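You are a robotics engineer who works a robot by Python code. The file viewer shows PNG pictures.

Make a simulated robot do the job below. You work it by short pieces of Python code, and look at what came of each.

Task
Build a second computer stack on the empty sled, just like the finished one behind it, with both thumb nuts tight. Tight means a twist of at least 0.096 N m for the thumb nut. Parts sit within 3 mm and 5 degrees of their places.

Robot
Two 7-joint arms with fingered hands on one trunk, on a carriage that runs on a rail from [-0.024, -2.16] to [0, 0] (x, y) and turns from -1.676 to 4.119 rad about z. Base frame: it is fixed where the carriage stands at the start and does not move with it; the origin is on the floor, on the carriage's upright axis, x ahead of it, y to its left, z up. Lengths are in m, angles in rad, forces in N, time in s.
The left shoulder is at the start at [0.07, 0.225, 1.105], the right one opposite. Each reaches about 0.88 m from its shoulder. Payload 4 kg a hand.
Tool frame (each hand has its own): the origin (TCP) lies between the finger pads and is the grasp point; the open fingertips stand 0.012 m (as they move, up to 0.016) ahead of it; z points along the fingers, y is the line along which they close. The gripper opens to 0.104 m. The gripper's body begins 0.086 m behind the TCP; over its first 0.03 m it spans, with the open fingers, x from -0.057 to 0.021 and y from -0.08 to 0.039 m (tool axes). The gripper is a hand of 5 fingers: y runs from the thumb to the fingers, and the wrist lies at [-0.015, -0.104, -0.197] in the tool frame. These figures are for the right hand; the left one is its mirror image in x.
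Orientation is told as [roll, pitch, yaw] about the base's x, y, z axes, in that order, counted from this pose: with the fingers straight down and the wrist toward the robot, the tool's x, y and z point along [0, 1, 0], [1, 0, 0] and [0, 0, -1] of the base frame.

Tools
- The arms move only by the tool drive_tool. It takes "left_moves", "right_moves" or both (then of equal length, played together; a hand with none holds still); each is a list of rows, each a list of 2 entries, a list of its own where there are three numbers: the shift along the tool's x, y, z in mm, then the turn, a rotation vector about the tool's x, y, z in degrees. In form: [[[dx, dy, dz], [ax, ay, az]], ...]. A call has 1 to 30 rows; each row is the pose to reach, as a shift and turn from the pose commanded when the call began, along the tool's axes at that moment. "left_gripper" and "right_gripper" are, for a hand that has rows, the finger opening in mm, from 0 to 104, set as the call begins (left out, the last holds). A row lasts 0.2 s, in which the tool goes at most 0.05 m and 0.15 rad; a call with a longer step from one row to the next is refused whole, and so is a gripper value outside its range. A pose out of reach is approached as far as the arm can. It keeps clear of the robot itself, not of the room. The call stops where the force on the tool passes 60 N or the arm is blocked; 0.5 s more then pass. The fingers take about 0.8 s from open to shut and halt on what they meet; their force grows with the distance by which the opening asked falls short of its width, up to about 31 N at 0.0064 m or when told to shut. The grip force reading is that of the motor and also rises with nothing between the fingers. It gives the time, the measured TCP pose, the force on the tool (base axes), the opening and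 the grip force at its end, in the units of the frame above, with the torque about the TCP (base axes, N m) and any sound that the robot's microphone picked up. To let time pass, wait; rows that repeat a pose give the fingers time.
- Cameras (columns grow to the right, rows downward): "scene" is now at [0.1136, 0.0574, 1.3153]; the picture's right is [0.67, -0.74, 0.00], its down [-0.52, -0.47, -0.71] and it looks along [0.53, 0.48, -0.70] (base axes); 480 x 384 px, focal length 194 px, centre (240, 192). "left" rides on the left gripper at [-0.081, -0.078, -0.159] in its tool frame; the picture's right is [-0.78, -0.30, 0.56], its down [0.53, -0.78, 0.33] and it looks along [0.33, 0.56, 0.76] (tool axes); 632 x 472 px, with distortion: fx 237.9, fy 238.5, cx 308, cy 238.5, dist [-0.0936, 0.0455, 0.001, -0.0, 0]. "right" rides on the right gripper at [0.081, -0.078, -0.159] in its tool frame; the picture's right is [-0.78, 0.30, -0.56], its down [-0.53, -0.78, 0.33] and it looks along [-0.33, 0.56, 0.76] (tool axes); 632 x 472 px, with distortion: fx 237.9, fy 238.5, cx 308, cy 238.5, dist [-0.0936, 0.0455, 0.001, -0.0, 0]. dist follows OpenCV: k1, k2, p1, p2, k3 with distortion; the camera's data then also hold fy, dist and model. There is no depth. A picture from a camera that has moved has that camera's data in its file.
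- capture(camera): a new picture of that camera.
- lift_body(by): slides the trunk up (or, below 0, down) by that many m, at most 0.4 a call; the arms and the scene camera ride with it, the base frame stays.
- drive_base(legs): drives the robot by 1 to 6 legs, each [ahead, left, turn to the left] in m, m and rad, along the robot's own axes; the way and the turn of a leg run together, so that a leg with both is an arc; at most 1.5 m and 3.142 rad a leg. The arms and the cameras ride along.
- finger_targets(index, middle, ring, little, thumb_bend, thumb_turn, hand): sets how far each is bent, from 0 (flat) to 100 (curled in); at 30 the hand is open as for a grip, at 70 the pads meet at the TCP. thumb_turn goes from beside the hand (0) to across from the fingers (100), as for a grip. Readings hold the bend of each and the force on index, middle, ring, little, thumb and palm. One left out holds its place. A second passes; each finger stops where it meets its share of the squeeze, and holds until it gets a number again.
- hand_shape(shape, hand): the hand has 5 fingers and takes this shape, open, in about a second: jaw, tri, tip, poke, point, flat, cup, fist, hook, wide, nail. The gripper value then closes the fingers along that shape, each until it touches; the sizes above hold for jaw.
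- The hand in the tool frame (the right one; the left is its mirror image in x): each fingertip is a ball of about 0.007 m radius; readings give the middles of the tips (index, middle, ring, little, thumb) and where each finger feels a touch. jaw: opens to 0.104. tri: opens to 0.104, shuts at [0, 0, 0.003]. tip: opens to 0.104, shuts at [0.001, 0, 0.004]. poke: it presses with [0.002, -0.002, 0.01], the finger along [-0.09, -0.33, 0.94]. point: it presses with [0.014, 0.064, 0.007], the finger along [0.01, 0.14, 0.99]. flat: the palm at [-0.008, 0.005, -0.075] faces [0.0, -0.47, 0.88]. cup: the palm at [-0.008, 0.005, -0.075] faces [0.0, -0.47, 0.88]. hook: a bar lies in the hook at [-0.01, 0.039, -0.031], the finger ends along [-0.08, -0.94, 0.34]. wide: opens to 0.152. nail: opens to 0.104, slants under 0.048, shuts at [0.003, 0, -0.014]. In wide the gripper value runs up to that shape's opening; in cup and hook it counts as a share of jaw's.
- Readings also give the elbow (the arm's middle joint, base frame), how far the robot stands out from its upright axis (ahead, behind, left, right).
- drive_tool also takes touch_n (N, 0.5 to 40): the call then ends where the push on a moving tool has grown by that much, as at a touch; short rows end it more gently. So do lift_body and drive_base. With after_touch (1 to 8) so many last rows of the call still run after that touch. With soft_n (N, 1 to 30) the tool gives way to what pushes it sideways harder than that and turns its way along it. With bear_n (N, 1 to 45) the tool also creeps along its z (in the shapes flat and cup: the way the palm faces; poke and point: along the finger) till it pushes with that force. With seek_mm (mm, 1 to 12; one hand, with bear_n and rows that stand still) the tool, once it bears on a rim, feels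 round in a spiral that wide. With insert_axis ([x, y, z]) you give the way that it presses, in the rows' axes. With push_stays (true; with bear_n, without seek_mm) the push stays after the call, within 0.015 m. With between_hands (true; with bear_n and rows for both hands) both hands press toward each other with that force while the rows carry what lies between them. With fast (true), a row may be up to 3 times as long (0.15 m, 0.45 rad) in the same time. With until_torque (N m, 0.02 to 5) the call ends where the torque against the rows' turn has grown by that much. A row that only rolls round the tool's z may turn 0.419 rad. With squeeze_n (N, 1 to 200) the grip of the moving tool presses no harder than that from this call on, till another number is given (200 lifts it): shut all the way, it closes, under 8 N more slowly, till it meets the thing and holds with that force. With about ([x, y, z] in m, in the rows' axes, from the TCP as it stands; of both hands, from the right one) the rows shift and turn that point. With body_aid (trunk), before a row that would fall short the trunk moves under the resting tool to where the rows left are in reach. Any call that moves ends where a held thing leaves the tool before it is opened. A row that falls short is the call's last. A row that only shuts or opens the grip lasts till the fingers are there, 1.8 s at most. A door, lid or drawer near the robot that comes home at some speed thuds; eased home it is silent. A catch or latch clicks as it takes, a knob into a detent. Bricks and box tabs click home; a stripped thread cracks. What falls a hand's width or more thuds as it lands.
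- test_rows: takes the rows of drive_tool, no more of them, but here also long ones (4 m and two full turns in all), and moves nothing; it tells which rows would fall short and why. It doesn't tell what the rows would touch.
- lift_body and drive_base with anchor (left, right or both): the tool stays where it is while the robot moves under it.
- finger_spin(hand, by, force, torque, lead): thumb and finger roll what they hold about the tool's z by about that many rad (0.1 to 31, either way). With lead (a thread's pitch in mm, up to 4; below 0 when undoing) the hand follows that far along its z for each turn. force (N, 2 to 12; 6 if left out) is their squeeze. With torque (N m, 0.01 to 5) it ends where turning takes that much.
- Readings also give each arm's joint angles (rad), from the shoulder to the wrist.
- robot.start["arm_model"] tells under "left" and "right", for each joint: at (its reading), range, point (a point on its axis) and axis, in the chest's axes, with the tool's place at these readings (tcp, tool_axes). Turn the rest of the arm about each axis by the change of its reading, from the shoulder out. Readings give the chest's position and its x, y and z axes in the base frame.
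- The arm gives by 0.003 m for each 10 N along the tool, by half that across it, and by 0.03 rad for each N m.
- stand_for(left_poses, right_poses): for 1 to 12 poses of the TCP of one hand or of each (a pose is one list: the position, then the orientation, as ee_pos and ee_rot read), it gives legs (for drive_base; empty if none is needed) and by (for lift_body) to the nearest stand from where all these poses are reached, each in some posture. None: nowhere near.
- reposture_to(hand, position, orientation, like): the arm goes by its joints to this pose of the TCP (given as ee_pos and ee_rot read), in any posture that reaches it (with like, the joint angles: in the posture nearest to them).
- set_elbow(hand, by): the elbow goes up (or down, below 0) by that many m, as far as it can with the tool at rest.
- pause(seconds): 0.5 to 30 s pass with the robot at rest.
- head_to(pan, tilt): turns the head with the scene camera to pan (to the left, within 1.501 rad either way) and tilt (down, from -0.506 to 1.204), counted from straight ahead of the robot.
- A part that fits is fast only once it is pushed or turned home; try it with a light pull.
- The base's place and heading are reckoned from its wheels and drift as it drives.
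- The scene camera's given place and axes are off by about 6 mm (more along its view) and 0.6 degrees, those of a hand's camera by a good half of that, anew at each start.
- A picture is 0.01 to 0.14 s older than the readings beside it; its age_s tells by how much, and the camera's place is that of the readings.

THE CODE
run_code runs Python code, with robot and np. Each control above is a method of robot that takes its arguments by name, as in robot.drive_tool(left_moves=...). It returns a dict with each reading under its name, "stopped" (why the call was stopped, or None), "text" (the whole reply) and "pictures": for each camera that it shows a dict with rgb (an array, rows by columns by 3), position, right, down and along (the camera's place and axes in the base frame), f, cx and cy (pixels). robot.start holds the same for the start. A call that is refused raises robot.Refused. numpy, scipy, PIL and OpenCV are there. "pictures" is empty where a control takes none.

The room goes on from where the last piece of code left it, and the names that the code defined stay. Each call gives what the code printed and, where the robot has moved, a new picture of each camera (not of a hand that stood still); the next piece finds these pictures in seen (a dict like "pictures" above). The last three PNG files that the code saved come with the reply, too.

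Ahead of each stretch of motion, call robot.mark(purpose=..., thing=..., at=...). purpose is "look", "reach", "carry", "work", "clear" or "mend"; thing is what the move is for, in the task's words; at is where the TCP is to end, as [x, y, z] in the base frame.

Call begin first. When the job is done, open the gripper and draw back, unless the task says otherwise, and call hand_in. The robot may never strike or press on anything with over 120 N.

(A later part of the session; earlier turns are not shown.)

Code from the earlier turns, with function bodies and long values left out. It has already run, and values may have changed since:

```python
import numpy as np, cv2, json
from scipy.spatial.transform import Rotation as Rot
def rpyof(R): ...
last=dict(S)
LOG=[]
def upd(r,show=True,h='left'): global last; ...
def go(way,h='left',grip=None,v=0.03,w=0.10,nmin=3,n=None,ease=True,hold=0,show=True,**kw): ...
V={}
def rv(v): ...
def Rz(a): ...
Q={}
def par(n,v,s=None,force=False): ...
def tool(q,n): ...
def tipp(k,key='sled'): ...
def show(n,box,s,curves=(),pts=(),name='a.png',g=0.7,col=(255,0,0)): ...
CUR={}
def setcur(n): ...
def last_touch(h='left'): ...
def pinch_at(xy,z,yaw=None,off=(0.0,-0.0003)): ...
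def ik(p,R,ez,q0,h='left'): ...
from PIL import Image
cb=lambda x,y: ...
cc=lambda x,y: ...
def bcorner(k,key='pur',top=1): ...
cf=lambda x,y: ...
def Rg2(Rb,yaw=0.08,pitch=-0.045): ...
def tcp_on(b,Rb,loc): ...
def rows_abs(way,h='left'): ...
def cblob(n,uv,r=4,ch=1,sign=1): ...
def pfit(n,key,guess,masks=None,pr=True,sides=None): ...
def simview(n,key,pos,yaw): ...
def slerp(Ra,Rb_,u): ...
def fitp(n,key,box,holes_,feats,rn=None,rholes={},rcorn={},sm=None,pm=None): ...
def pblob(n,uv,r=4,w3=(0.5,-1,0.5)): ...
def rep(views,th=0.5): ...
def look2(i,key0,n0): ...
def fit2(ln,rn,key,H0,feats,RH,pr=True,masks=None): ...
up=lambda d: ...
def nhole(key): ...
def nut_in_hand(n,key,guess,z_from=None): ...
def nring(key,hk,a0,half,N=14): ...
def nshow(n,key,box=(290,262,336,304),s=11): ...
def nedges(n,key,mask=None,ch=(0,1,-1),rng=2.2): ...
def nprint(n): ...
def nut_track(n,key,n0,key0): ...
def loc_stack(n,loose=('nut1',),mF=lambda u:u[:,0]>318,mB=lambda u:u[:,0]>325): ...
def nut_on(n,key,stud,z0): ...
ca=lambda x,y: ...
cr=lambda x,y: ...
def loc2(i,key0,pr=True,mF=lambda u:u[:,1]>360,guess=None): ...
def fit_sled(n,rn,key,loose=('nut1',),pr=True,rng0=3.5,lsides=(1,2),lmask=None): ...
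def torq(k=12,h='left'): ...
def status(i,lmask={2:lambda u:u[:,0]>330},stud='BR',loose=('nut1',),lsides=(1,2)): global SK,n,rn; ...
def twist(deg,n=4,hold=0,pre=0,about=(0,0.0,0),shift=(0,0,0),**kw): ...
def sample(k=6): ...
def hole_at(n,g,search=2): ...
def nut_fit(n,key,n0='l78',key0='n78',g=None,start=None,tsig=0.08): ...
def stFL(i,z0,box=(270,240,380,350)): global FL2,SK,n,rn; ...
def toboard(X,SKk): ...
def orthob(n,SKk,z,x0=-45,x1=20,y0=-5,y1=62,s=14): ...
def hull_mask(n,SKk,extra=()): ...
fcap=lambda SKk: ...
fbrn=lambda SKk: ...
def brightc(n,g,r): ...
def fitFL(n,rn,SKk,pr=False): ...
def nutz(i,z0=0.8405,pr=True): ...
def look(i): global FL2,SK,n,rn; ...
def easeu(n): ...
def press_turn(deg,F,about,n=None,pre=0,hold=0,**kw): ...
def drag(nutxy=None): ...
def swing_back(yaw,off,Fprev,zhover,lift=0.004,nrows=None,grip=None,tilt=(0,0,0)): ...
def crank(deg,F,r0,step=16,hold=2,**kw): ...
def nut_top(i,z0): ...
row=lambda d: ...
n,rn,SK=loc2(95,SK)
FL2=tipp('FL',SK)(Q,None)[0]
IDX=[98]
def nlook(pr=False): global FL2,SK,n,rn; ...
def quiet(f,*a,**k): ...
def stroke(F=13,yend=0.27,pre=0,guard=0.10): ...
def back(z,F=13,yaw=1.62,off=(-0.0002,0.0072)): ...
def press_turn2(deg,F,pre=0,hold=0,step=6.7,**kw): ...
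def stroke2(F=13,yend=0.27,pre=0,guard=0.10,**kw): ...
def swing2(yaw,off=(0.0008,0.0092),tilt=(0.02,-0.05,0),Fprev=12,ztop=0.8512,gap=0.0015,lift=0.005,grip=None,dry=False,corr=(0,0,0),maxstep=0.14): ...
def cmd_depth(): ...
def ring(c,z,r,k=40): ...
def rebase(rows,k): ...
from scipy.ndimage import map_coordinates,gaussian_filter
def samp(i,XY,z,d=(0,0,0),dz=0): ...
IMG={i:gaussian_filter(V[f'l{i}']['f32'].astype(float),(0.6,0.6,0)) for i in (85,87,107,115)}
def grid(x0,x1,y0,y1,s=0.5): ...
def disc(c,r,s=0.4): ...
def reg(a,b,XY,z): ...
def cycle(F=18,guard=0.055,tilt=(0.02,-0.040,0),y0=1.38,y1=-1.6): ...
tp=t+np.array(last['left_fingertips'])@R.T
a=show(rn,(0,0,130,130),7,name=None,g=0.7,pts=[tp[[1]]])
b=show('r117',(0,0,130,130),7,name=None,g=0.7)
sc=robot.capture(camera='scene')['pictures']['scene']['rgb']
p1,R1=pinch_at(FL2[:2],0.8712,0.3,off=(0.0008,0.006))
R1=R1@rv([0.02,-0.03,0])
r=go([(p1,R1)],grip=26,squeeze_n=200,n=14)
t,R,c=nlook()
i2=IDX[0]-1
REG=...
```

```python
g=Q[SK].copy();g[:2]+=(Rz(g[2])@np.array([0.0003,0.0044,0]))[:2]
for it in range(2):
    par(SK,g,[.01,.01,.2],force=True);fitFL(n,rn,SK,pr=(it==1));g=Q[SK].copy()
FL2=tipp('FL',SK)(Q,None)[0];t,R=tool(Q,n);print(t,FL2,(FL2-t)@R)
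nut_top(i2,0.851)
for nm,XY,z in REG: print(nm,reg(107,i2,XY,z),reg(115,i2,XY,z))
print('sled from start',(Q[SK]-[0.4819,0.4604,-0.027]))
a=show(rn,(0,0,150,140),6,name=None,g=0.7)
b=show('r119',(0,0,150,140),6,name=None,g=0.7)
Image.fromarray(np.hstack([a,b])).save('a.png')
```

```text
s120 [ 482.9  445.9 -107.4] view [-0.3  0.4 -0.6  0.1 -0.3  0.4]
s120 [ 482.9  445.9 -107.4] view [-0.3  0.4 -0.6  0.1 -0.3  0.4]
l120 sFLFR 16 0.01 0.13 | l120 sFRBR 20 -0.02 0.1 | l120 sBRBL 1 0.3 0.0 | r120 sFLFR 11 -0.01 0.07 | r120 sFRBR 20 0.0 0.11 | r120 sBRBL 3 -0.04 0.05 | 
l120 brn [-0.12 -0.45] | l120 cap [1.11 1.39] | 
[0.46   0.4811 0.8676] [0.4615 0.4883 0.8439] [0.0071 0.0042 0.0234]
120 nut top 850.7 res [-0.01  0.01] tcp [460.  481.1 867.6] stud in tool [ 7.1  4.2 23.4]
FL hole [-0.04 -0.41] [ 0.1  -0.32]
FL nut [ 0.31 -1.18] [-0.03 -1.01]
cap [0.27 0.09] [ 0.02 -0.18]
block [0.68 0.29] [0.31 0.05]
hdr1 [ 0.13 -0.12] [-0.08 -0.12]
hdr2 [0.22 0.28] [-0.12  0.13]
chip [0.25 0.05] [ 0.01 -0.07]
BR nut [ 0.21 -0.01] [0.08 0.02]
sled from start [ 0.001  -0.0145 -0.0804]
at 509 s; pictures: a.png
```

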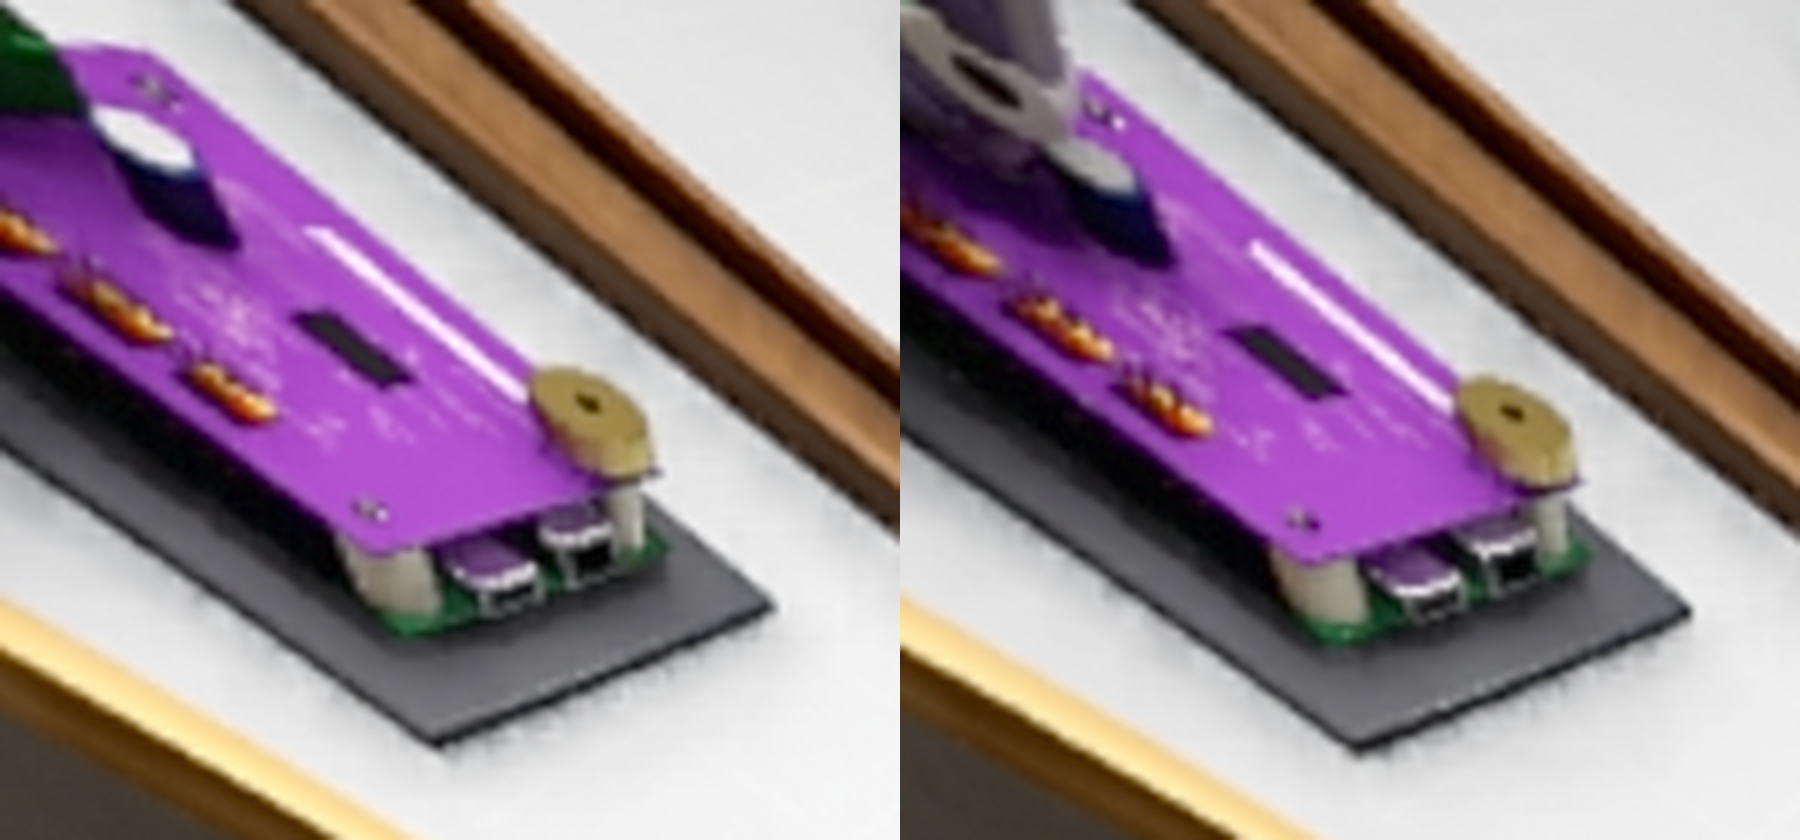

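```python
q=np.array(last['left_joint angles'])
for yaw in np.arange(0.3,3.2,0.3):
    p,R_=pinch_at(FL2[:2],0.862,yaw,off=(0.002,0.0095))
    q,e,pts=ik(p,R_,1.24,q)
    camp=p+R_@np.array([-0.081,-0.078,-0.159])
    print(round(yaw,2),q.round(2),round(e,4),'elbow',pts[3].round(3),'w6',pts[5].round(3),'cam',camp.round(3))
for y in (2.1,2.4):
    rows=swing2(y,Fprev=0,lift=0.0,ztop=0.8502,gap=0.001,tilt=(0.02,-0.034,0),off=(0.002,0.0098),dry=True)
    print(len(rows),robot.test_rows(left_moves=rows)['text'])
```

```text
0.3 [-0.04  2.   -0.44  2.07  1.01 -0.55  1.22] 0.0 elbow [0.094 0.537 1.24 ] w6 [0.349 0.467 1.059] cam [0.402 0.383 1.021]
0.6 [-0.19  2.01 -0.27  2.11  0.92 -0.8   1.61] 0.0 elbow [0.115 0.535 1.24 ] w6 [0.36  0.435 1.059] cam [0.436 0.37  1.021]
0.9 [-0.38  2.04 -0.06  2.1   0.98 -1.03  1.89] 0.0 elbow [0.145 0.529 1.24 ] w6 [0.38  0.407 1.059] cam [0.472 0.368 1.021]
1.2 [-0.57  2.09  0.14  2.05  1.11 -1.21  2.12] 0.0 elbow [0.179 0.519 1.24 ] w6 [0.408 0.387 1.059] cam [0.507 0.377 1.021]
1.5 [-0.71  2.16  0.27  1.95  1.28 -1.35  2.33] 0.0 elbow [0.21  0.505 1.24 ] w6 [0.44  0.376 1.059] cam [0.538 0.395 1.021]
1.8 [-0.81  2.23  0.35  1.83  1.47 -1.44  2.5 ] 0.0 elbow [0.237 0.49  1.24 ] w6 [0.475 0.374 1.059] cam [0.562 0.422 1.021]
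2.1 [-0.87  2.3   0.37  1.69  1.67 -1.5   2.65] 0.0 elbow [0.259 0.474 1.24 ] w6 [0.508 0.383 1.059] cam [0.577 0.455 1.021]
2.4 [-0.92  2.36  0.35  1.54  1.89 -1.53  2.77] 0.0 elbow [0.278 0.459 1.24 ] w6 [0.537 0.402 1.059] cam [0.582 0.49  1.021]
2.7 [-0.96  2.43  0.28  1.4   2.13 -1.55  2.88] 0.0 elbow [0.295 0.443 1.24 ] w6 [0.559 0.428 1.059] cam [0.576 0.526 1.021]
3.0 [-0.99  2.5   0.15  1.26  2.4  -1.55  2.96] 0.0 elbow [0.31  0.426 1.24 ] w6 [0.572 0.459 1.059] cam [0.56  0.558 1.021]
19 every row is in reach
left fingertips at the last pose, as now bent (base frame): [[0.466, 0.503, 0.86], [0.451, 0.494, 0.859], [0.448, 0.463, 0.919], [0.439, 0.456, 0.925], [0.478, 0.464, 0.861]]
21 every row is in reach
left fingertips at the last pose, as now bent (base frame): [[0.462, 0.504, 0.86], [0.449, 0.49, 0.859], [0.456, 0.46, 0.919], [0.45, 0.451, 0.925], [0.485, 0.47, 0.861]]
at 509 s; pictures: scene
```

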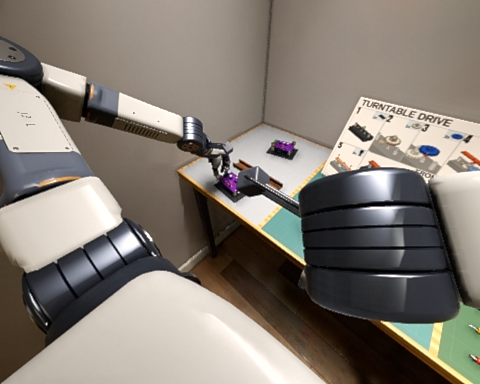

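```python
robot.mark(purpose="work",thing="thumb nut",at=[0.470,0.483,0.862])
c=swing2(2.55,Fprev=0,lift=0.0,ztop=0.8503,gap=0.0015,grip=6,tilt=(0.02,-0.034,0),off=(0.0022,0.0098))
print(last['left_fingertips'],last['left_elbow'],last['stands out'])
show(n,(270,230,370,330),9,name='a.png',g=0.6,curves=[ring(FL2,0.8503,0.01)])
```

```text
back t=514.5 stop=None rpy=[-0.037  0.021  2.55 ] z=864.1 fk=865.4 F=[-0.1, -0.2, 0.4] stud=[ 2.7  9.9 11.5] sled=[ 483.2  446.1 -110.1] q=[-0.995, 2.288, 0.48, 1.501, 1.857, -1.614, 2.916] None
[[-0.0081, 0.0099, 0.0045], [0.0094, 0.0106, 0.0035], [0.0249, -0.0067, -0.056], [0.036, -0.0079, -0.0615], [0.0009, -0.0108, 0.0026]] [0.2726, 0.4758, 1.2244] [0.604, 0.228, 0.55, 2.382]
at 515 s; pictures: scene, left, a.png
```

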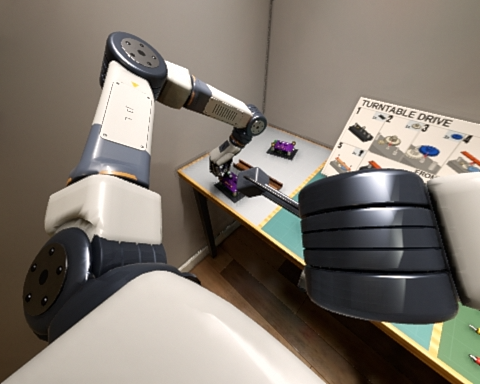

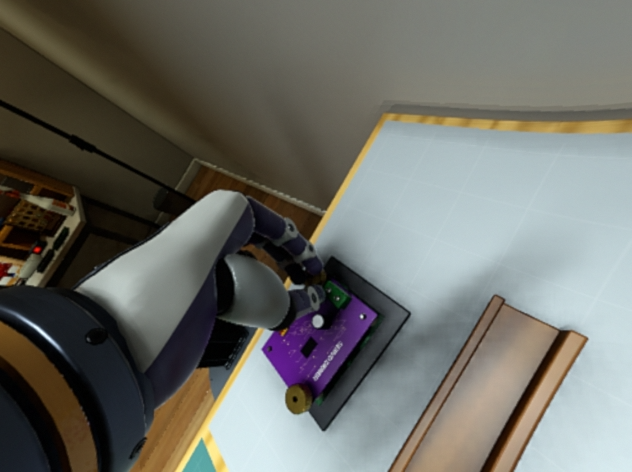

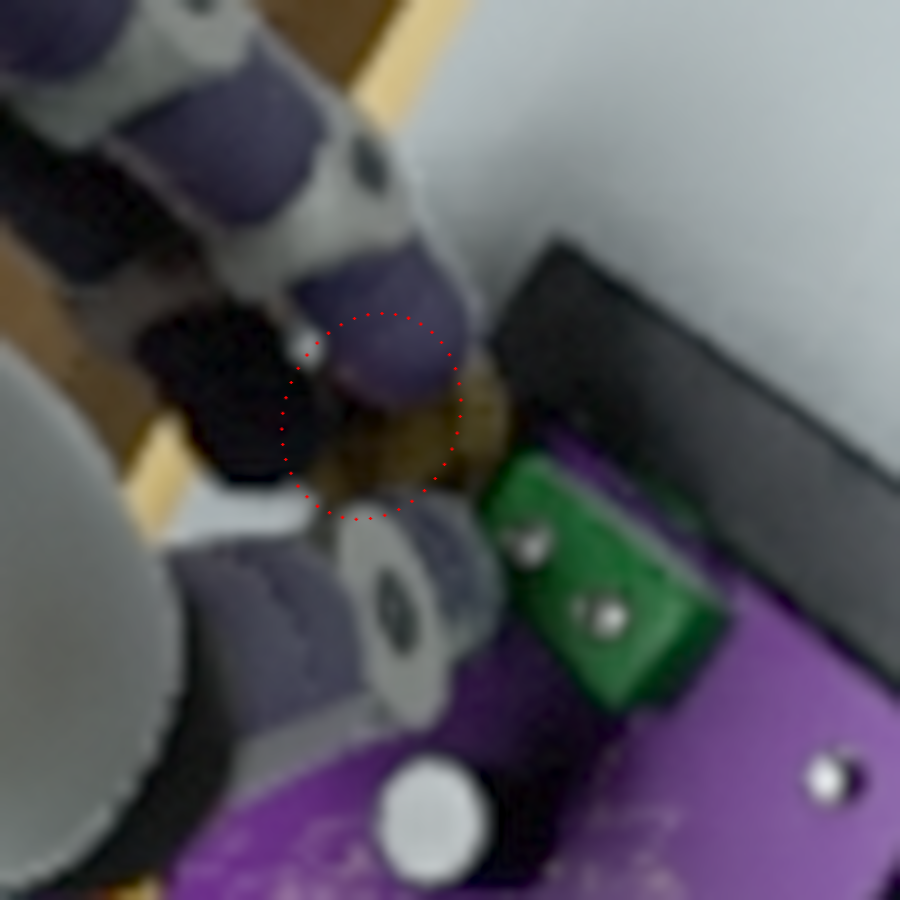

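```python
ok,z=stroke2(18,0.45,pre=2,guard=0.06,step=5.5)
print(ok,z,last['left_bend'],last['left_fingertips'])
```

```text
t=516.6 stop=stopped in row 7 (left hand): the torque grew by the amount asked; the commanded pose is now the measured one heard=None rpy=[-0.039  0.006  2.208] tcpz=861.6 fk=862.8 F=[-2.8, -0.3, 3.9] T=[0.02, 0.07, 0.03] ff=[1.8, 2.2, 0.1, 0.0, 0.1] stud=[3.  8.9] sled=[ 483.2  446.  -108.8]
    touch [[-5.0, 11.6, 12.1], [11.8, 9.5, 12.3], None, None, None] elbow [0.26, 0.4828, 1.2319] [-0.925, 2.267, 0.433, 1.665, 1.665, -1.536, 2.751] [0.574, 0.228, 0.558, 2.382]
False 0.8615831640253839 [67.0, 67.0, 95.0, 96.0, 68.0, 100.0] [[-0.0083, 0.0097, 0.0034], [0.0088, 0.011, 0.0045], [0.0249, -0.0067, -0.056], [0.036, -0.0079, -0.0615], [0.0009, -0.0108, 0.0026]]
at 517 s; pictures: scene, left
```

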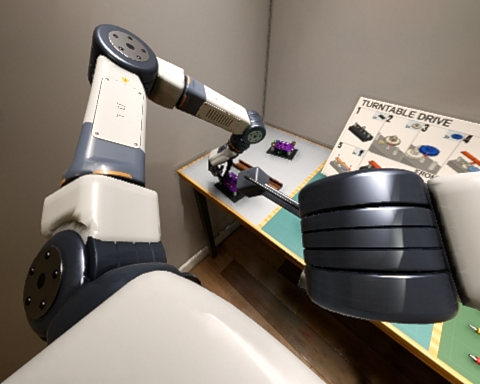

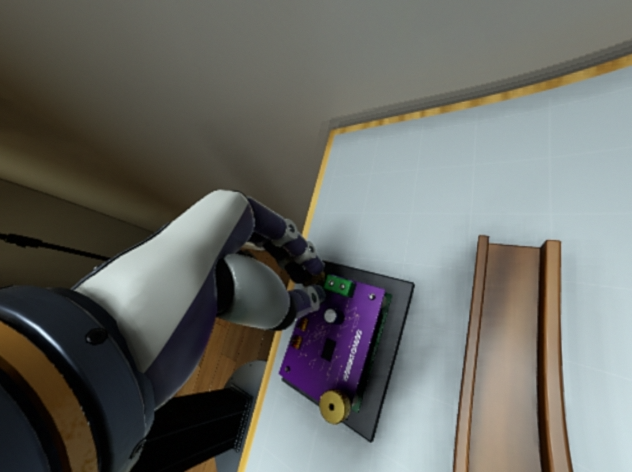

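```python
def stud_torque(k=4):
    t,R=tool(Q,n);rr=(FL2-t)[:2];out=[];Fs=[]
    for i in range(k+1):
        r=LOG[-1] if i==0 else upd(robot.pause(seconds=0.5),show=False)
        F=np.array(r['left_contact_force'] if i==0 else r['left_mean force'])
        T=r['left_torque'][2]-(rr[0]*F[1]-rr[1]*F[0]);out.append(T)
        print('  ',r['time_s'],'T',r['left_torque'],'F',F,'ff',r['left_finger forces'][:5],'about stud',round(T,3),r.get('heard'))
    print('  mean about stud',np.mean(out).round(3));return np.mean(out)
def tstep(deg,F,pre=0,k=3,guard=0.2,step=3.0):
    r=press_turn2(deg,F,pre=pre,hold=1,step=step,until_torque=guard)
    t,R,c=nlook();c=(np.r_[FL2[:2],t[2]-0.0115]-t)@R;tc=last_touch() or [None]*5
    print(f"t={r['time_s']} stop={r['stopped']} heard={r.get('heard')} rpy={rpyof(R).round(3)} z={t[2]*1000:.1f} stud={(c[:2]*1000).round(1)} sled={(Q[SK]*1000).round(1)} bend={r['left_bend']}")
    print('   touch',[None if x is None else (np.array(x)*1000).round(1).tolist() for x in tc],(np.array(r['left_fingertips'])[:2]*1000).tolist())
    return stud_torque(k)
robot.mark(purpose="work",thing="thumb nut",at=[0.470,0.483,0.861])
T=tstep(12,22,pre=3)
```

```text
t=518.8 stop=None heard=None rpy=[-0.047  0.003  1.998] z=861.0 stud=[3.2 8. ] sled=[ 484.5  446.2 -110.1] bend=[67.0, 70.0, 95.0, 96.0, 68.0, 100.0]
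   touch [[-4.0, 11.8, 11.7], [12.2, 6.2, 11.6], None, None, None] [[-7.3, 9.5, 3.8], [8.6, 7.2, 3.2]]
   518.8 T [0.12, 0.15, 0.0] F [-1.9  3.4 20.9] ff [7.6, 14.2, 0.0, 0.0, 0.1] about stud 0.008 None
   519.3 T [0.12, 0.22, 0.01] F [-1.51  2.33 21.61] ff [8.3, 13.1, 0.0, 0.0, 0.1] about stud 0.014 None
   519.8 T [0.11, 0.23, 0.0] F [-1.99  0.74 20.83] ff [6.3, 14.4, 0.0, 0.1, 0.1] about stud -0.008 None
   520.3 T [0.03, 0.23, -0.01] F [-1.72  1.23 18.49] ff [2.1, 17.5, 0.1, 0.1, 0.0] about stud -0.014 None
  mean about stud 0.0
at 520 s; pictures: scene, left
```

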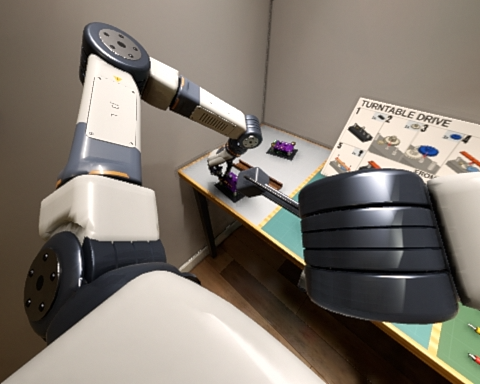

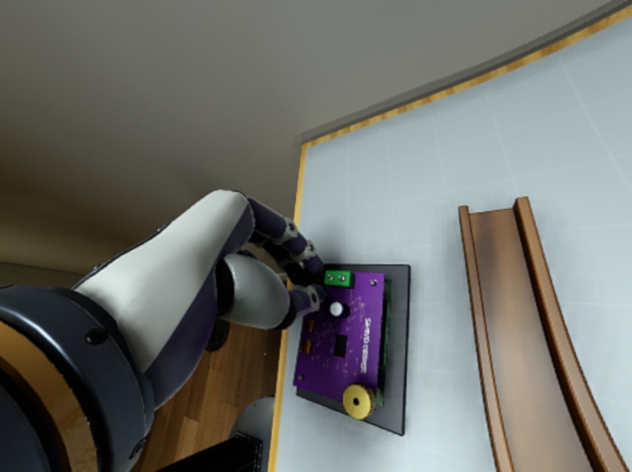

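```python
def press_turn2(deg,F,pre=0,hold=0,step=6.7,dtilt=(0,0,0),**kw):
    t,R=tool(Q,n);c=(np.r_[FL2[:2],t[2]-0.0115]-t)@R
    ax=R.T@np.array([0,0,-1.0])
    k=int(np.ceil(abs(deg)/step))
    rows=[[[0,0,0],[0,0,0]]]*pre
    for j,u in enumerate(easeu(k)):
        Rk=rv(ax*np.radians(deg)*u)@rv(np.array(dtilt)*min(1,(j+1)/3))
        rows.append([[0,0,0],np.degrees(Rot.from_matrix(Rk).as_rotvec()).round(4).tolist()])
    rows+=[rows[-1]]*hold
    return upd(robot.drive_tool(left_moves=rows,about=[float(a) for a in c],bear_n=F,**kw),show=False)
robot.mark(purpose="work",thing="thumb nut",at=[0.453,0.483,0.861])
ok,z=stroke2(16,0.45,guard=0.09,step=5.5,dtilt=(0.01,0.014,0))
print(ok,z,last['left_bend'],last['left_fingertips']);stud_torque(0)
```

```text
t=524.5 stop=stopped in row 13 (left hand): the torque grew by the amount asked; the commanded pose is now the measured one heard=None rpy=[-0.032  0.01   0.866] tcpz=862.0 fk=866.4 F=[-0.7, -1.5, 8.1] T=[0.17, 0.01, 0.01] ff=[0.0, 0.1, 0.0, 0.0, 0.0] stud=[6.3 9.2] sled=[ 484.   445.8 -109.8]
    touch [None, None, None, None, None] elbow [0.1251, 0.545, 1.2102] [-0.36, 1.895, -0.007, 2.089, 0.942, -1.079, 1.777] [0.501, 0.228, 0.622, 2.382]
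False 0.8620470518432624 [68.0, 58.0, 95.0, 96.0, 68.0, 100.0] [[-0.0094, 0.0092, 0.0045], [0.0079, 0.0198, 0.0085], [0.0249, -0.0067, -0.056], [0.036, -0.0079, -0.0615], [0.0009, -0.0108, 0.0026]]
   524.5 T [0.17, 0.01, 0.01] F [-0.7 -1.5  8.1] ff [0.0, 0.1, 0.0, 0.0, 0.0] about stud 0.004 None
  mean about stud 0.004
at 525 s; pictures: scene, left
```

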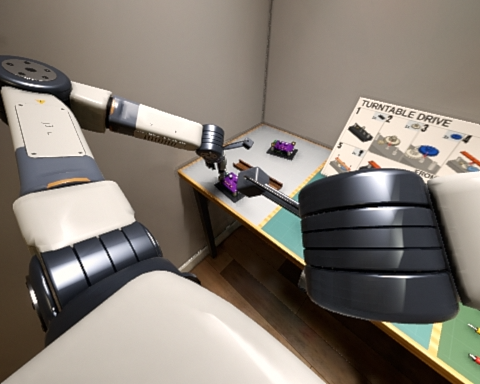

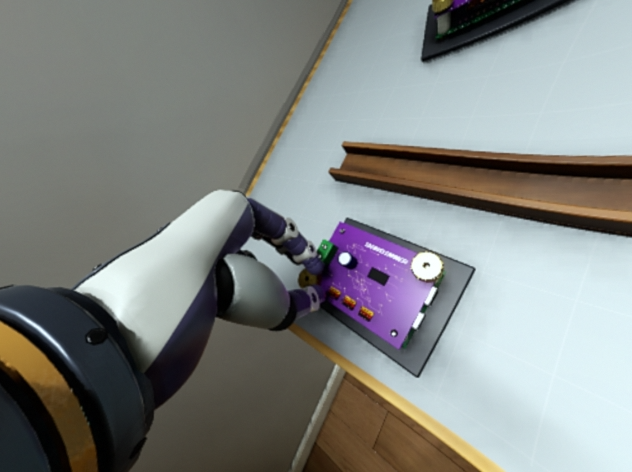

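```python
print(last['text'])
a=show(n,(260,220,380,330),8,name=None,g=0.6,curves=[ring(FL2,0.850,0.01)])
r=upd(robot.pause(seconds=0.5));print(r['left_bend'],r['left_fingertips'],r.get('left_touch'),r['left_mean force'])
t,R,c=nlook();print(t,c,Q[SK])
b=show(n,(260,220,380,330),8,name=None,g=0.6,curves=[ring(FL2,0.850,0.01)])
Image.fromarray(np.hstack([a,b])).save('a.png')
```

```text
time_s: 524.5
left_ee_pos: [0.4622, 0.4773, 0.8664]
left_ee_rot: [-0.033, 0.008, 0.866]
left_contact_force: [-0.7, -1.5, 8.1]
left_torque: [0.17, 0.01, 0.01]
left_finger_gap: 0.0065
left_grip_force: 0.1
left_shape: tri
left_bend: [68.0, 58.0, 95.0, 96.0, 68.0, 100.0]
left_finger forces: [0.0, 0.1, 0.0, 0.0, 0.0, 0.0]
left_fingertips: [[-0.0094, 0.0092, 0.0045], [0.0079, 0.0198, 0.0085], [0.0249, -0.0067, -0.056], [0.036, -0.0079, -0.0615], [0.0009, -0.0108, 0.0026]]
left_joint angles: [-0.36, 1.895, -0.007, 2.089, 0.942, -1.079, 1.777]
left_elbow: [0.1251, 0.545, 1.2102]
right_ee_pos: [0.3043, 0.0596, 1.0216]
right_ee_rot: [0.004, -0.003, -0.002]
right_contact_force: [-0.1, -0.1, -0.3]
right_torque: [0.02, 0.01, 0.01]
right_finger_gap: 0.1034
right_grip_force: 0.0
right_shape: jaw
right_bend: [30.0, 30.0, 30.0, 30.0, 30.0, 97.0]
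right_finger forces: [0.1, 0.0, 0.0, 0.1, 0.1, 0.1]
right_fingertips: [[0.0062, 0.0572, 0.0026], [-0.0111, 0.0588, 0.0037], [-0.028, 0.059, -0.0001], [-0.0422, 0.0566, -0.0191], [-0.0001, -0.0594, 0.0028]]
right_joint angles: [2.213, 0.056, -1.555, 2.258, 1.576, -1.585, 2.204]
right_elbow: [0.3431, -0.223, 1.3192]
left joints allow a turn about the tool's z of: [0.873, -2.269]
trunk travel left (down, up): [-0.609, 0.331]
robot x, y, heading: [-0.0007, -0.0002, 0.002]
stands out: [0.501, 0.228, 0.622, 2.382]
chest position: [-0.0013, -0.0019, 1.1137]
chest axes: [[1.0, 0.0003, 0.0014], [-0.0003, 1.0, 0.0016], [-0.0014, -0.0016, 1.0]]
head pan, tilt: [0.737, 0.78]
stopped in row 13 (left hand): the torque grew by the amount asked; the commanded pose is now the measured one
t 525.2 stopped None
   ee_pos [0.4625, 0.4811, 0.8601];   ee_rot [-0.034, 0.014, 0.865];   contact_force [2.5, 3.3, 1.3];   torque [0.05, -0.04, -0.07];   finger_gap 0.0071;   grip_force 0.0;   finger forces [1.7, 4.7, 0.0, 0.0, 0.1, 0.0];   elbow [0.1287, 0.5481, 1.205];
   extra {'left_mean force': [0.96, 1.3, 0.76], 'left_touch': [[-0.0089, 0.0084, 0.011], [0.0075, 0.0157, 0.0099], None, None, None], 'right_mean force': [0.28, 0.1, -0.67]}
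[70.0, 58.0, 95.0, 96.0, 68.0, 100.0] [[-0.0095, 0.0077, 0.0029], [0.0075, 0.0183, 0.0061], [0.0249, -0.0067, -0.056], [0.036, -0.0079, -0.0615], [0.0009, -0.0108, 0.0026]] [[-0.0089, 0.0084, 0.011], [0.0075, 0.0157, 0.0099], None, None, None] [0.96, 1.3, 0.76]
[0.4627 0.4804 0.8592] [0.0064 0.0055 0.0151] [ 0.4832  0.4458 -0.1048]
at 525 s; pictures: scene, a.png
```

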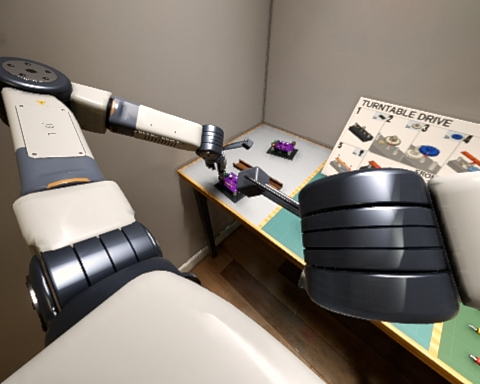

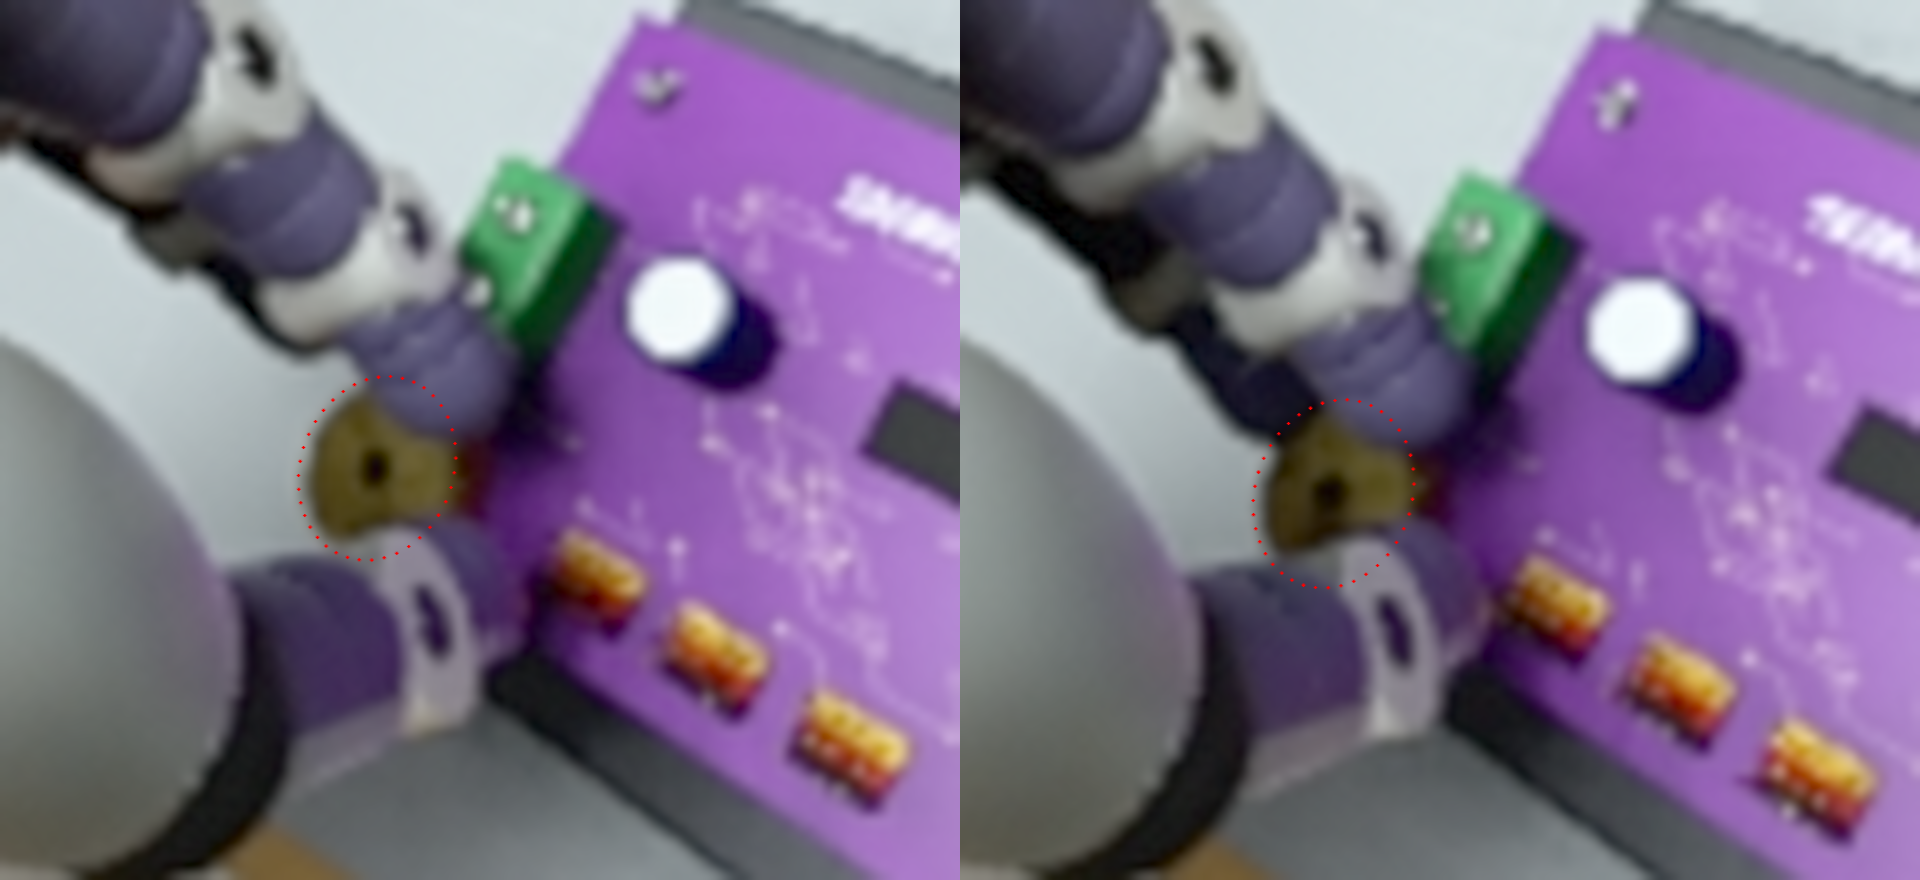

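```python
for r in LOG:
    if 284<r['time_s']<322:
        print(r['time_s'],r['left_shape'],np.round(r['left_ee_pos'],4).tolist(),'yaw',r['left_ee_rot'][2],'Tz',r['left_torque'][2],'F',r['left_contact_force'],'ff',np.array(r['left_finger forces'])[[0,1,4]].tolist(),'gap',r['left_finger_gap'],(np.array(r['left_fingertips'])[[0,1,4]]*1000).round(1).tolist(),[None if x is None else (np.array(x)*1000).round(1).tolist() for x in (r.get('left_touch') or [])],r['stopped'])
Image.fromarray(orthob('l115','s115',0.8373+0.008)).save('a.png')
Image.fromarray(orthob('l115','s115',0.8373+0.012)).save('b.png')
```

```text
284.6 tip [0.5031, 0.4251, 0.8534] yaw 1.069 Tz 0.0 F [0.0, -0.2, -0.5] ff [0.1, 0.0, 0.1] gap 0.0386 [[0.1, 26.2, 4.2], [9.7, -3.5, -46.4], [0.8, -27.1, 3.0]] [] it turns too hard, or the strokes slip, at about 0.04 N m
286.5 tip [0.5096, 0.3996, 0.8493] yaw 1.069 Tz 0.0 F [-0.3, -0.4, 0.4] ff [0.5, 0.0, 0.0] gap 0.0386 [[0.1, 26.2, 4.2], [9.7, -3.5, -46.4], [0.8, -27.1, 3.0]] [[-0.8, 28.5, 11.5], None, None, None, None] None
287.2 tip [0.5123, 0.3992, 0.8498] yaw 1.069 Tz -0.04 F [1.1, 0.1, 0.4] ff [0.0, 0.0, 0.1] gap 0.0383 [[0.1, 26.2, 4.2], [9.7, -3.5, -46.4], [0.8, -27.1, 3.0]] [] None
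289.6 tip [0.5121, 0.3994, 0.8496] yaw 1.071 Tz 0.04 F [-0.8, -0.1, -0.5] ff [7.3, 0.0, 7.2] gap 0.0145 [[-0.7, 12.9, 3.9], [9.0, -3.0, -56.2], [0.9, -15.2, 3.4]] [[-0.9, 8.9, 3.6], None, None, None, [0.1, -11.3, 2.7]] None
290.7 tip [0.5124, 0.3995, 0.8495] yaw 0.92 Tz 0.04 F [-1.0, 1.5, -0.2] ff [9.8, 0.0, 9.5] gap 0.0151 [[-0.7, 12.9, 3.9], [8.7, -2.3, -57.8], [-2.6, -16.2, 3.1]] [[-1.9, 9.6, 4.2], None, None, None, [0.2, -10.9, 3.6]] None
292.0 tip [0.5122, 0.3997, 0.8493] yaw 0.685 Tz 0.06 F [0.6, 0.0, 0.7] ff [9.1, 0.0, 8.5] gap 0.0153 [[-0.7, 12.9, 3.9], [8.7, -2.3, -57.8], [-1.2, -16.4, 2.2]] [[0.5, 9.2, 3.7], None, None, None, [-1.3, -11.1, 2.7]] None
293.7 tip [0.5124, 0.4022, 0.8473] yaw 0.167 Tz 0.01 F [-0.5, 4.2, 0.1] ff [7.5, 0.0, 6.5] gap 0.0137 [[-1.6, 11.5, 4.7], [8.7, -2.3, -57.8], [2.8, -12.3, 2.1]] [[-3.5, 7.0, 3.6], None, None, None, [-0.5, -9.4, 2.2]] None
295.9 tip [0.5093, 0.3946, 0.8562] yaw 0.797 Tz 0.01 F [0.4, -0.1, -0.3] ff [0.0, 0.0, 0.0] gap 0.0356 [[0.0, 24.4, 3.1], [8.4, -3.5, -47.2], [0.2, -25.1, 2.9]] [] None
296.8 tri [0.5095, 0.3945, 0.8562] yaw 0.797 Tz -0.01 F [-0.3, 0.2, -0.8] ff [0.0, 0.0, 0.0] gap 0.0932 [[-8.4, 57.9, 2.7], [10.9, 54.4, 4.2], [-0.7, -58.8, 0.1]] [] None
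298.7 tri [0.5104, 0.3945, 0.8489] yaw 0.797 Tz 0.0 F [-0.1, -0.2, -0.2] ff [0.1, 0.0, 0.0] gap 0.0285 [[-9.4, 17.6, 2.9], [9.2, 18.9, 3.2], [-0.5, -18.0, 1.3]] [] None
300.2 tri [0.5111, 0.3955, 0.8505] yaw 0.797 Tz 0.0 F [0.2, 0.9, 0.6] ff [3.4, 2.1, 3.6] gap 0.0119 [[-8.9, 11.7, 5.5], [9.1, 10.6, 3.8], [0.4, -17.2, 3.4]] [[-5.0, 7.7, 4.0], [4.1, 6.7, 4.4], None, None, [-0.5, -11.6, 2.7]] None
301.1 tri [0.5109, 0.3953, 0.8501] yaw 0.795 Tz -0.06 F [-0.7, -0.1, -0.2] ff [5.7, 3.0, 8.3] gap 0.0132 [[-8.8, 10.1, 3.7], [9.3, 9.6, 3.2], [0.7, -15.5, 2.0]] [[-5.8, 6.7, 3.8], [5.1, 7.6, 3.7], None, None, [-1.0, -11.2, 2.2]] None
302.8 tri [0.5106, 0.395, 0.8502] yaw 0.588 Tz 0.0 F [2.1, 1.5, 0.5] ff [16.3, 13.5, 17.3] gap 0.0088 [[-9.0, 12.5, 5.5], [10.5, 8.5, 2.8], [-1.3, -15.3, 3.2]] [[-4.8, 8.4, 5.1], [6.4, 6.8, 2.3], None, None, [-1.0, -9.8, 2.9]] None
303.8 tri [0.5105, 0.3956, 0.8499] yaw 0.592 Tz 0.15 F [1.7, 1.2, 0.3] ff [12.7, 10.4, 16.5] gap 0.0089 [[-9.8, 11.1, 3.6], [8.7, 9.7, 3.1], [-1.3, -15.3, 3.2]] [[-7.5, 6.8, 4.5], [4.8, 6.7, 3.2], None, None, [-0.9, -10.5, 3.4]] None
304.3 tri [0.5102, 0.3957, 0.85] yaw 0.592 Tz 0.11 F [1.5, 2.1, -0.8] ff [13.1, 11.5, 17.0] gap 0.0084 [[-9.8, 11.1, 3.6], [8.7, 9.7, 3.1], [-1.3, -15.3, 3.2]] [[-8.1, 7.1, 4.3], [5.3, 7.7, 3.0], None, None, [-0.5, -10.4, 3.1]] None
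304.8 tri [0.5101, 0.3957, 0.8499] yaw 0.592 Tz 0.08 F [0.2, 0.0, 0.2] ff [10.4, 12.7, 16.6] gap 0.0081 [[-13.3, 9.0, 3.4], [8.7, 9.7, 3.1], [-1.3, -15.3, 3.2]] [[-9.1, 7.3, 4.0], [5.2, 6.9, 3.8], None, None, [-0.7, -9.6, 3.5]] None
305.3 tri [0.5104, 0.3967, 0.8492] yaw 0.592 Tz 0.11 F [-1.3, 0.5, -0.2] ff [11.4, 14.6, 16.5] gap 0.0066 [[-14.3, 5.9, 3.6], [9.0, 9.9, 4.2], [-0.9, -14.3, 3.1]] [[-11.1, 4.0, 2.8], [4.6, 7.2, 3.7], None, None, [-0.7, -9.2, 3.5]] None
305.9 tri [0.5107, 0.3945, 0.8498] yaw 0.588 Tz 0.0 F [2.7, -3.7, -0.3] ff [15.5, 14.0, 18.3] gap 0.0078 [[-10.5, 7.4, 2.6], [8.5, 10.8, 4.4], [0.3, -14.0, 2.4]] [[-8.1, 5.0, 2.8], [6.5, 7.6, 3.7], None, None, [-0.4, -8.9, 2.5]] None
306.5 tri [0.5109, 0.3943, 0.8498] yaw 0.587 Tz 0.03 F [2.8, -2.3, 0.4] ff [17.5, 16.1, 19.0] gap 0.0076 [[-10.5, 7.4, 2.6], [7.8, 11.7, 5.3], [0.3, -14.0, 2.4]] [[-8.3, 5.0, 3.5], [6.1, 8.8, 5.4], None, None, [-0.3, -8.8, 3.3]] None
307.0 tri [0.5109, 0.3944, 0.8498] yaw 0.587 Tz 0.07 F [3.0, -2.3, -0.3] ff [17.5, 16.0, 19.1] gap 0.0076 [[-10.5, 7.4, 2.6], [7.8, 11.7, 5.3], [0.3, -14.0, 2.4]] [[-8.5, 5.1, 2.8], [5.1, 7.6, 4.2], None, None, [0.3, -8.4, 2.8]] None
308.7 tri [0.5107, 0.3957, 0.8497] yaw 0.281 Tz 0.11 F [2.3, -0.9, 1.0] ff [15.7, 14.5, 19.4] gap 0.0075 [[-11.0, 8.0, 2.9], [8.2, 10.5, 3.2], [-4.6, -14.9, 2.9]] [[-8.0, 5.4, 4.2], [4.7, 6.2, 3.4], None, None, [-3.0, -9.1, 3.3]] None
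309.2 tri [0.5107, 0.3953, 0.8497] yaw 0.281 Tz 0.13 F [1.7, -1.3, 1.0] ff [14.8, 13.7, 19.2] gap 0.0076 [[-10.8, 8.1, 2.7], [9.0, 9.5, 4.0], [-4.2, -15.5, 2.6]] [[-8.0, 4.6, 3.2], [6.1, 7.3, 4.6], None, None, [-2.3, -10.0, 2.9]] None
309.7 tri [0.5107, 0.3953, 0.8497] yaw 0.281 Tz 0.12 F [0.5, -1.3, -1.0] ff [15.0, 15.3, 20.4] gap 0.0077 [[-10.8, 8.1, 2.7], [9.0, 9.5, 4.0], [-4.2, -15.5, 2.6]] [[-7.7, 4.3, 3.1], [6.4, 7.4, 4.4], None, None, [-3.3, -10.5, 3.2]] None
310.2 tri [0.5107, 0.3952, 0.8496] yaw 0.282 Tz 0.14 F [0.2, -0.5, -0.5] ff [14.5, 15.7, 20.9] gap 0.0079 [[-10.8, 8.1, 2.7], [9.0, 9.5, 4.0], [-2.7, -15.0, 3.0]] [[-8.1, 5.2, 2.9], [6.3, 7.5, 3.6], None, None, [-1.8, -9.8, 3.1]] None
311.2 tri [0.5107, 0.3956, 0.8498] yaw 0.179 Tz 0.21 F [1.8, -2.6, 0.9] ff [14.4, 16.3, 21.7] gap 0.008 [[-10.8, 8.1, 2.7], [9.0, 9.5, 4.0], [-2.7, -15.0, 3.0]] [[-8.2, 4.2, 3.2], [5.8, 7.2, 4.7], None, None, [-1.4, -10.2, 3.6]] None
311.7 tri [0.5106, 0.3955, 0.8498] yaw 0.18 Tz 0.2 F [1.0, -2.9, 0.2] ff [14.3, 16.1, 21.8] gap 0.008 [[-10.8, 8.1, 2.7], [9.0, 9.5, 4.0], [-2.7, -15.0, 3.0]] [[-7.6, 5.1, 3.2], [6.1, 6.9, 3.9], None, None, [-0.2, -9.7, 3.4]] None
312.2 tri [0.5106, 0.3955, 0.8498] yaw 0.18 Tz 0.19 F [1.5, -2.2, -0.2] ff [14.3, 16.1, 21.9] gap 0.008 [[-10.8, 8.1, 2.7], [9.0, 9.5, 4.0], [-2.7, -15.0, 3.0]] [[-7.7, 4.4, 3.1], [6.3, 7.1, 3.1], None, None, [-0.9, -10.7, 2.6]] None
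314.3 tri [0.5079, 0.3967, 0.8676] yaw 0.172 Tz 0.01 F [-0.7, -0.4, 0.6] ff [0.0, 0.0, 0.0] gap 0.0367 [[-8.8, 24.4, 3.7], [7.8, 25.9, 3.8], [-1.8, -26.8, 2.6]] [] None
316.2 tri [0.451, 0.3164, 0.8473] yaw 0.649 Tz 0.0 F [0.5, 0.6, -0.3] ff [0.1, 0.0, 0.1] gap 0.0367 [[-8.8, 24.4, 3.7], [7.8, 25.9, 3.8], [-1.5, -25.7, 2.6]] [] None
317.1 tip [0.4512, 0.3163, 0.8475] yaw 0.65 Tz -0.04 F [0.9, 0.7, -0.3] ff [0.0, 0.1, 0.0] gap 0.0911 [[-0.6, 58.2, 1.5], [9.7, -4.1, -43.1], [0.3, -57.7, 1.9]] [] None
at 525 s; pictures: a.png, b.png
```

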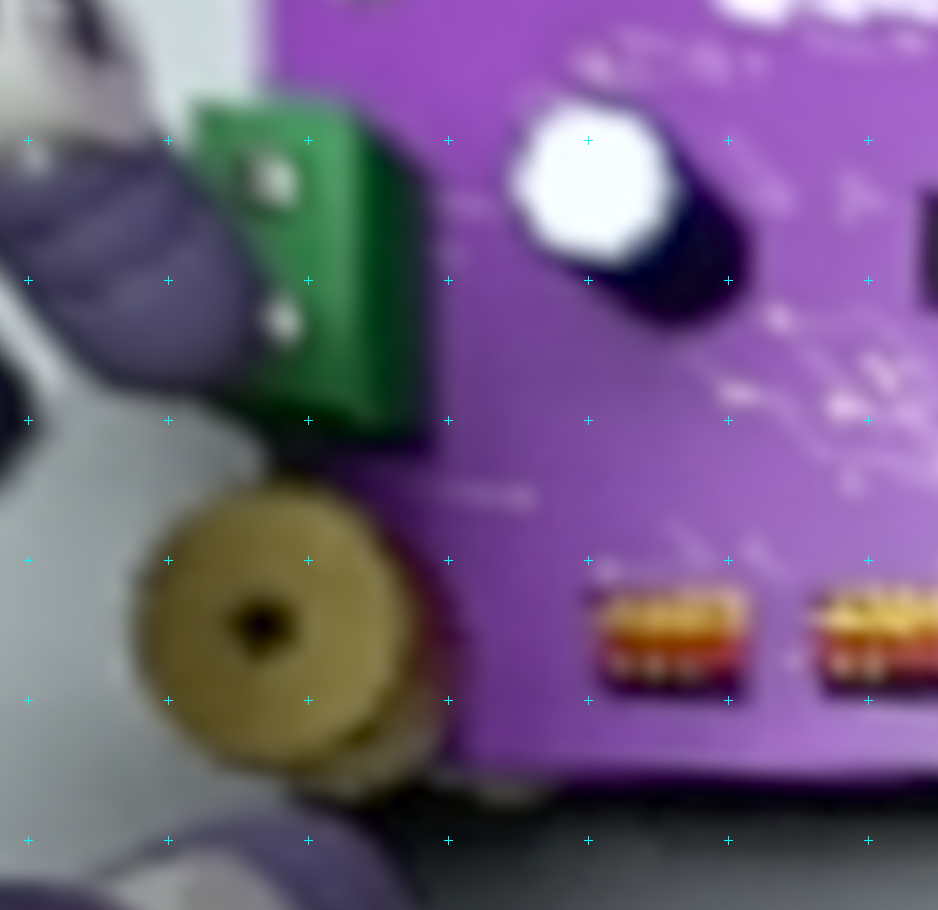

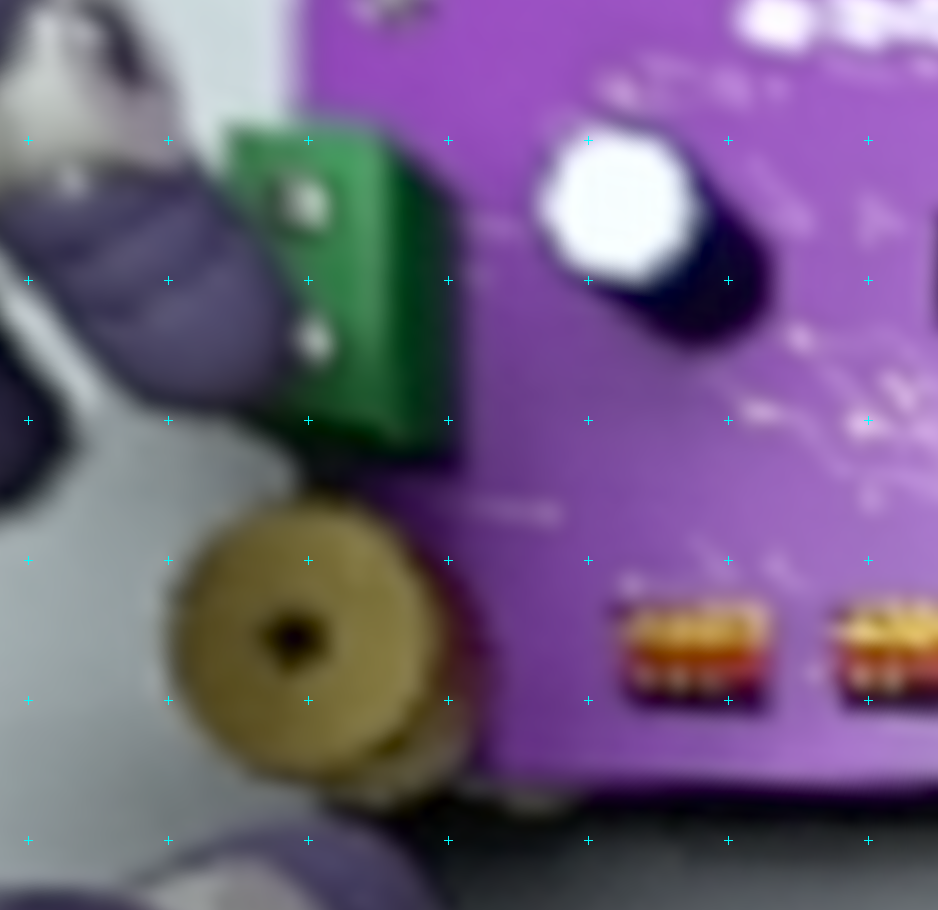

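```python
robot.mark(purpose="reach",thing="thumb nut",at=[0.462,0.488,0.865])
setcur(n);t,R=tool(Q,n);d=cmd_depth();print(d*1000)
def side_pose(z,th=-47.5,off=(0,0.0007)):
    return pinch_at(FL2[:2],z,Q[SK][2]+np.radians(180+th),off=off)
p1,R1=side_pose(0.8655)
way=[(t+[0,0,0.008]+d,slerp(R,R1,0.04)),((t+p1)/2*[1,1,0]+[0,0,0.8695]+d,slerp(R,R1,0.55)),(p1+d,R1)]
r=go(way,grip=25,v=0.006,w=0.12,n=17)
t,R,c=nlook();print(t,rpyof(R),c,Q[SK],r['left_fingertips'])
tp=t+np.array(last['left_fingertips'])@R.T;print(toboard(tp[[0,1,4]],SK).round(1))
nut_top(IDX[0]-1,0.850)
show(n,(270,225,380,335),9,name='a.png',g=0.6,curves=[ring(FL2,0.8503,0.01)])
```

```text
[0.3209 3.0328 0.6575]
t 528.9 stopped None
   ee_pos [0.4607, 0.4885, 0.8662];   ee_rot [0.011, 0.005, 2.207];   contact_force [0.3, -0.6, -0.2];   torque [0.0, 0.0, 0.02];   finger_gap 0.0243;   grip_force 0.2;   finger forces [0.1, 0.0, 0.1, 0.1, 0.0, 0.1];   elbow [0.2546, 0.485, 1.2369];
   extra {"left joints allow a turn about the tool's z of": [2.094, -1.047]}
[0.461  0.4882 0.8656] [0.01   0.0074 2.2074] [ 0.0001 -0.0003  0.0218] [ 0.4827  0.4454 -0.1011] [[-0.0086, 0.0192, 0.0036], [0.0079, 0.0191, 0.0043], [0.0249, -0.0067, -0.056], [0.036, -0.0079, -0.0615], [0.0005, -0.0196, 0.0027]]
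[[-32.5  60.4  24.8]
 [-44.6  49.2  24.3]
 [-13.1  25.6  26.1]]
126 nut top 849.7 res [ 0.05 -0.16] tcp [461.  488.2 865.6] stud in tool [ 0.1 -0.3 21.8]
at 529 s; pictures: scene, left, a.png
```

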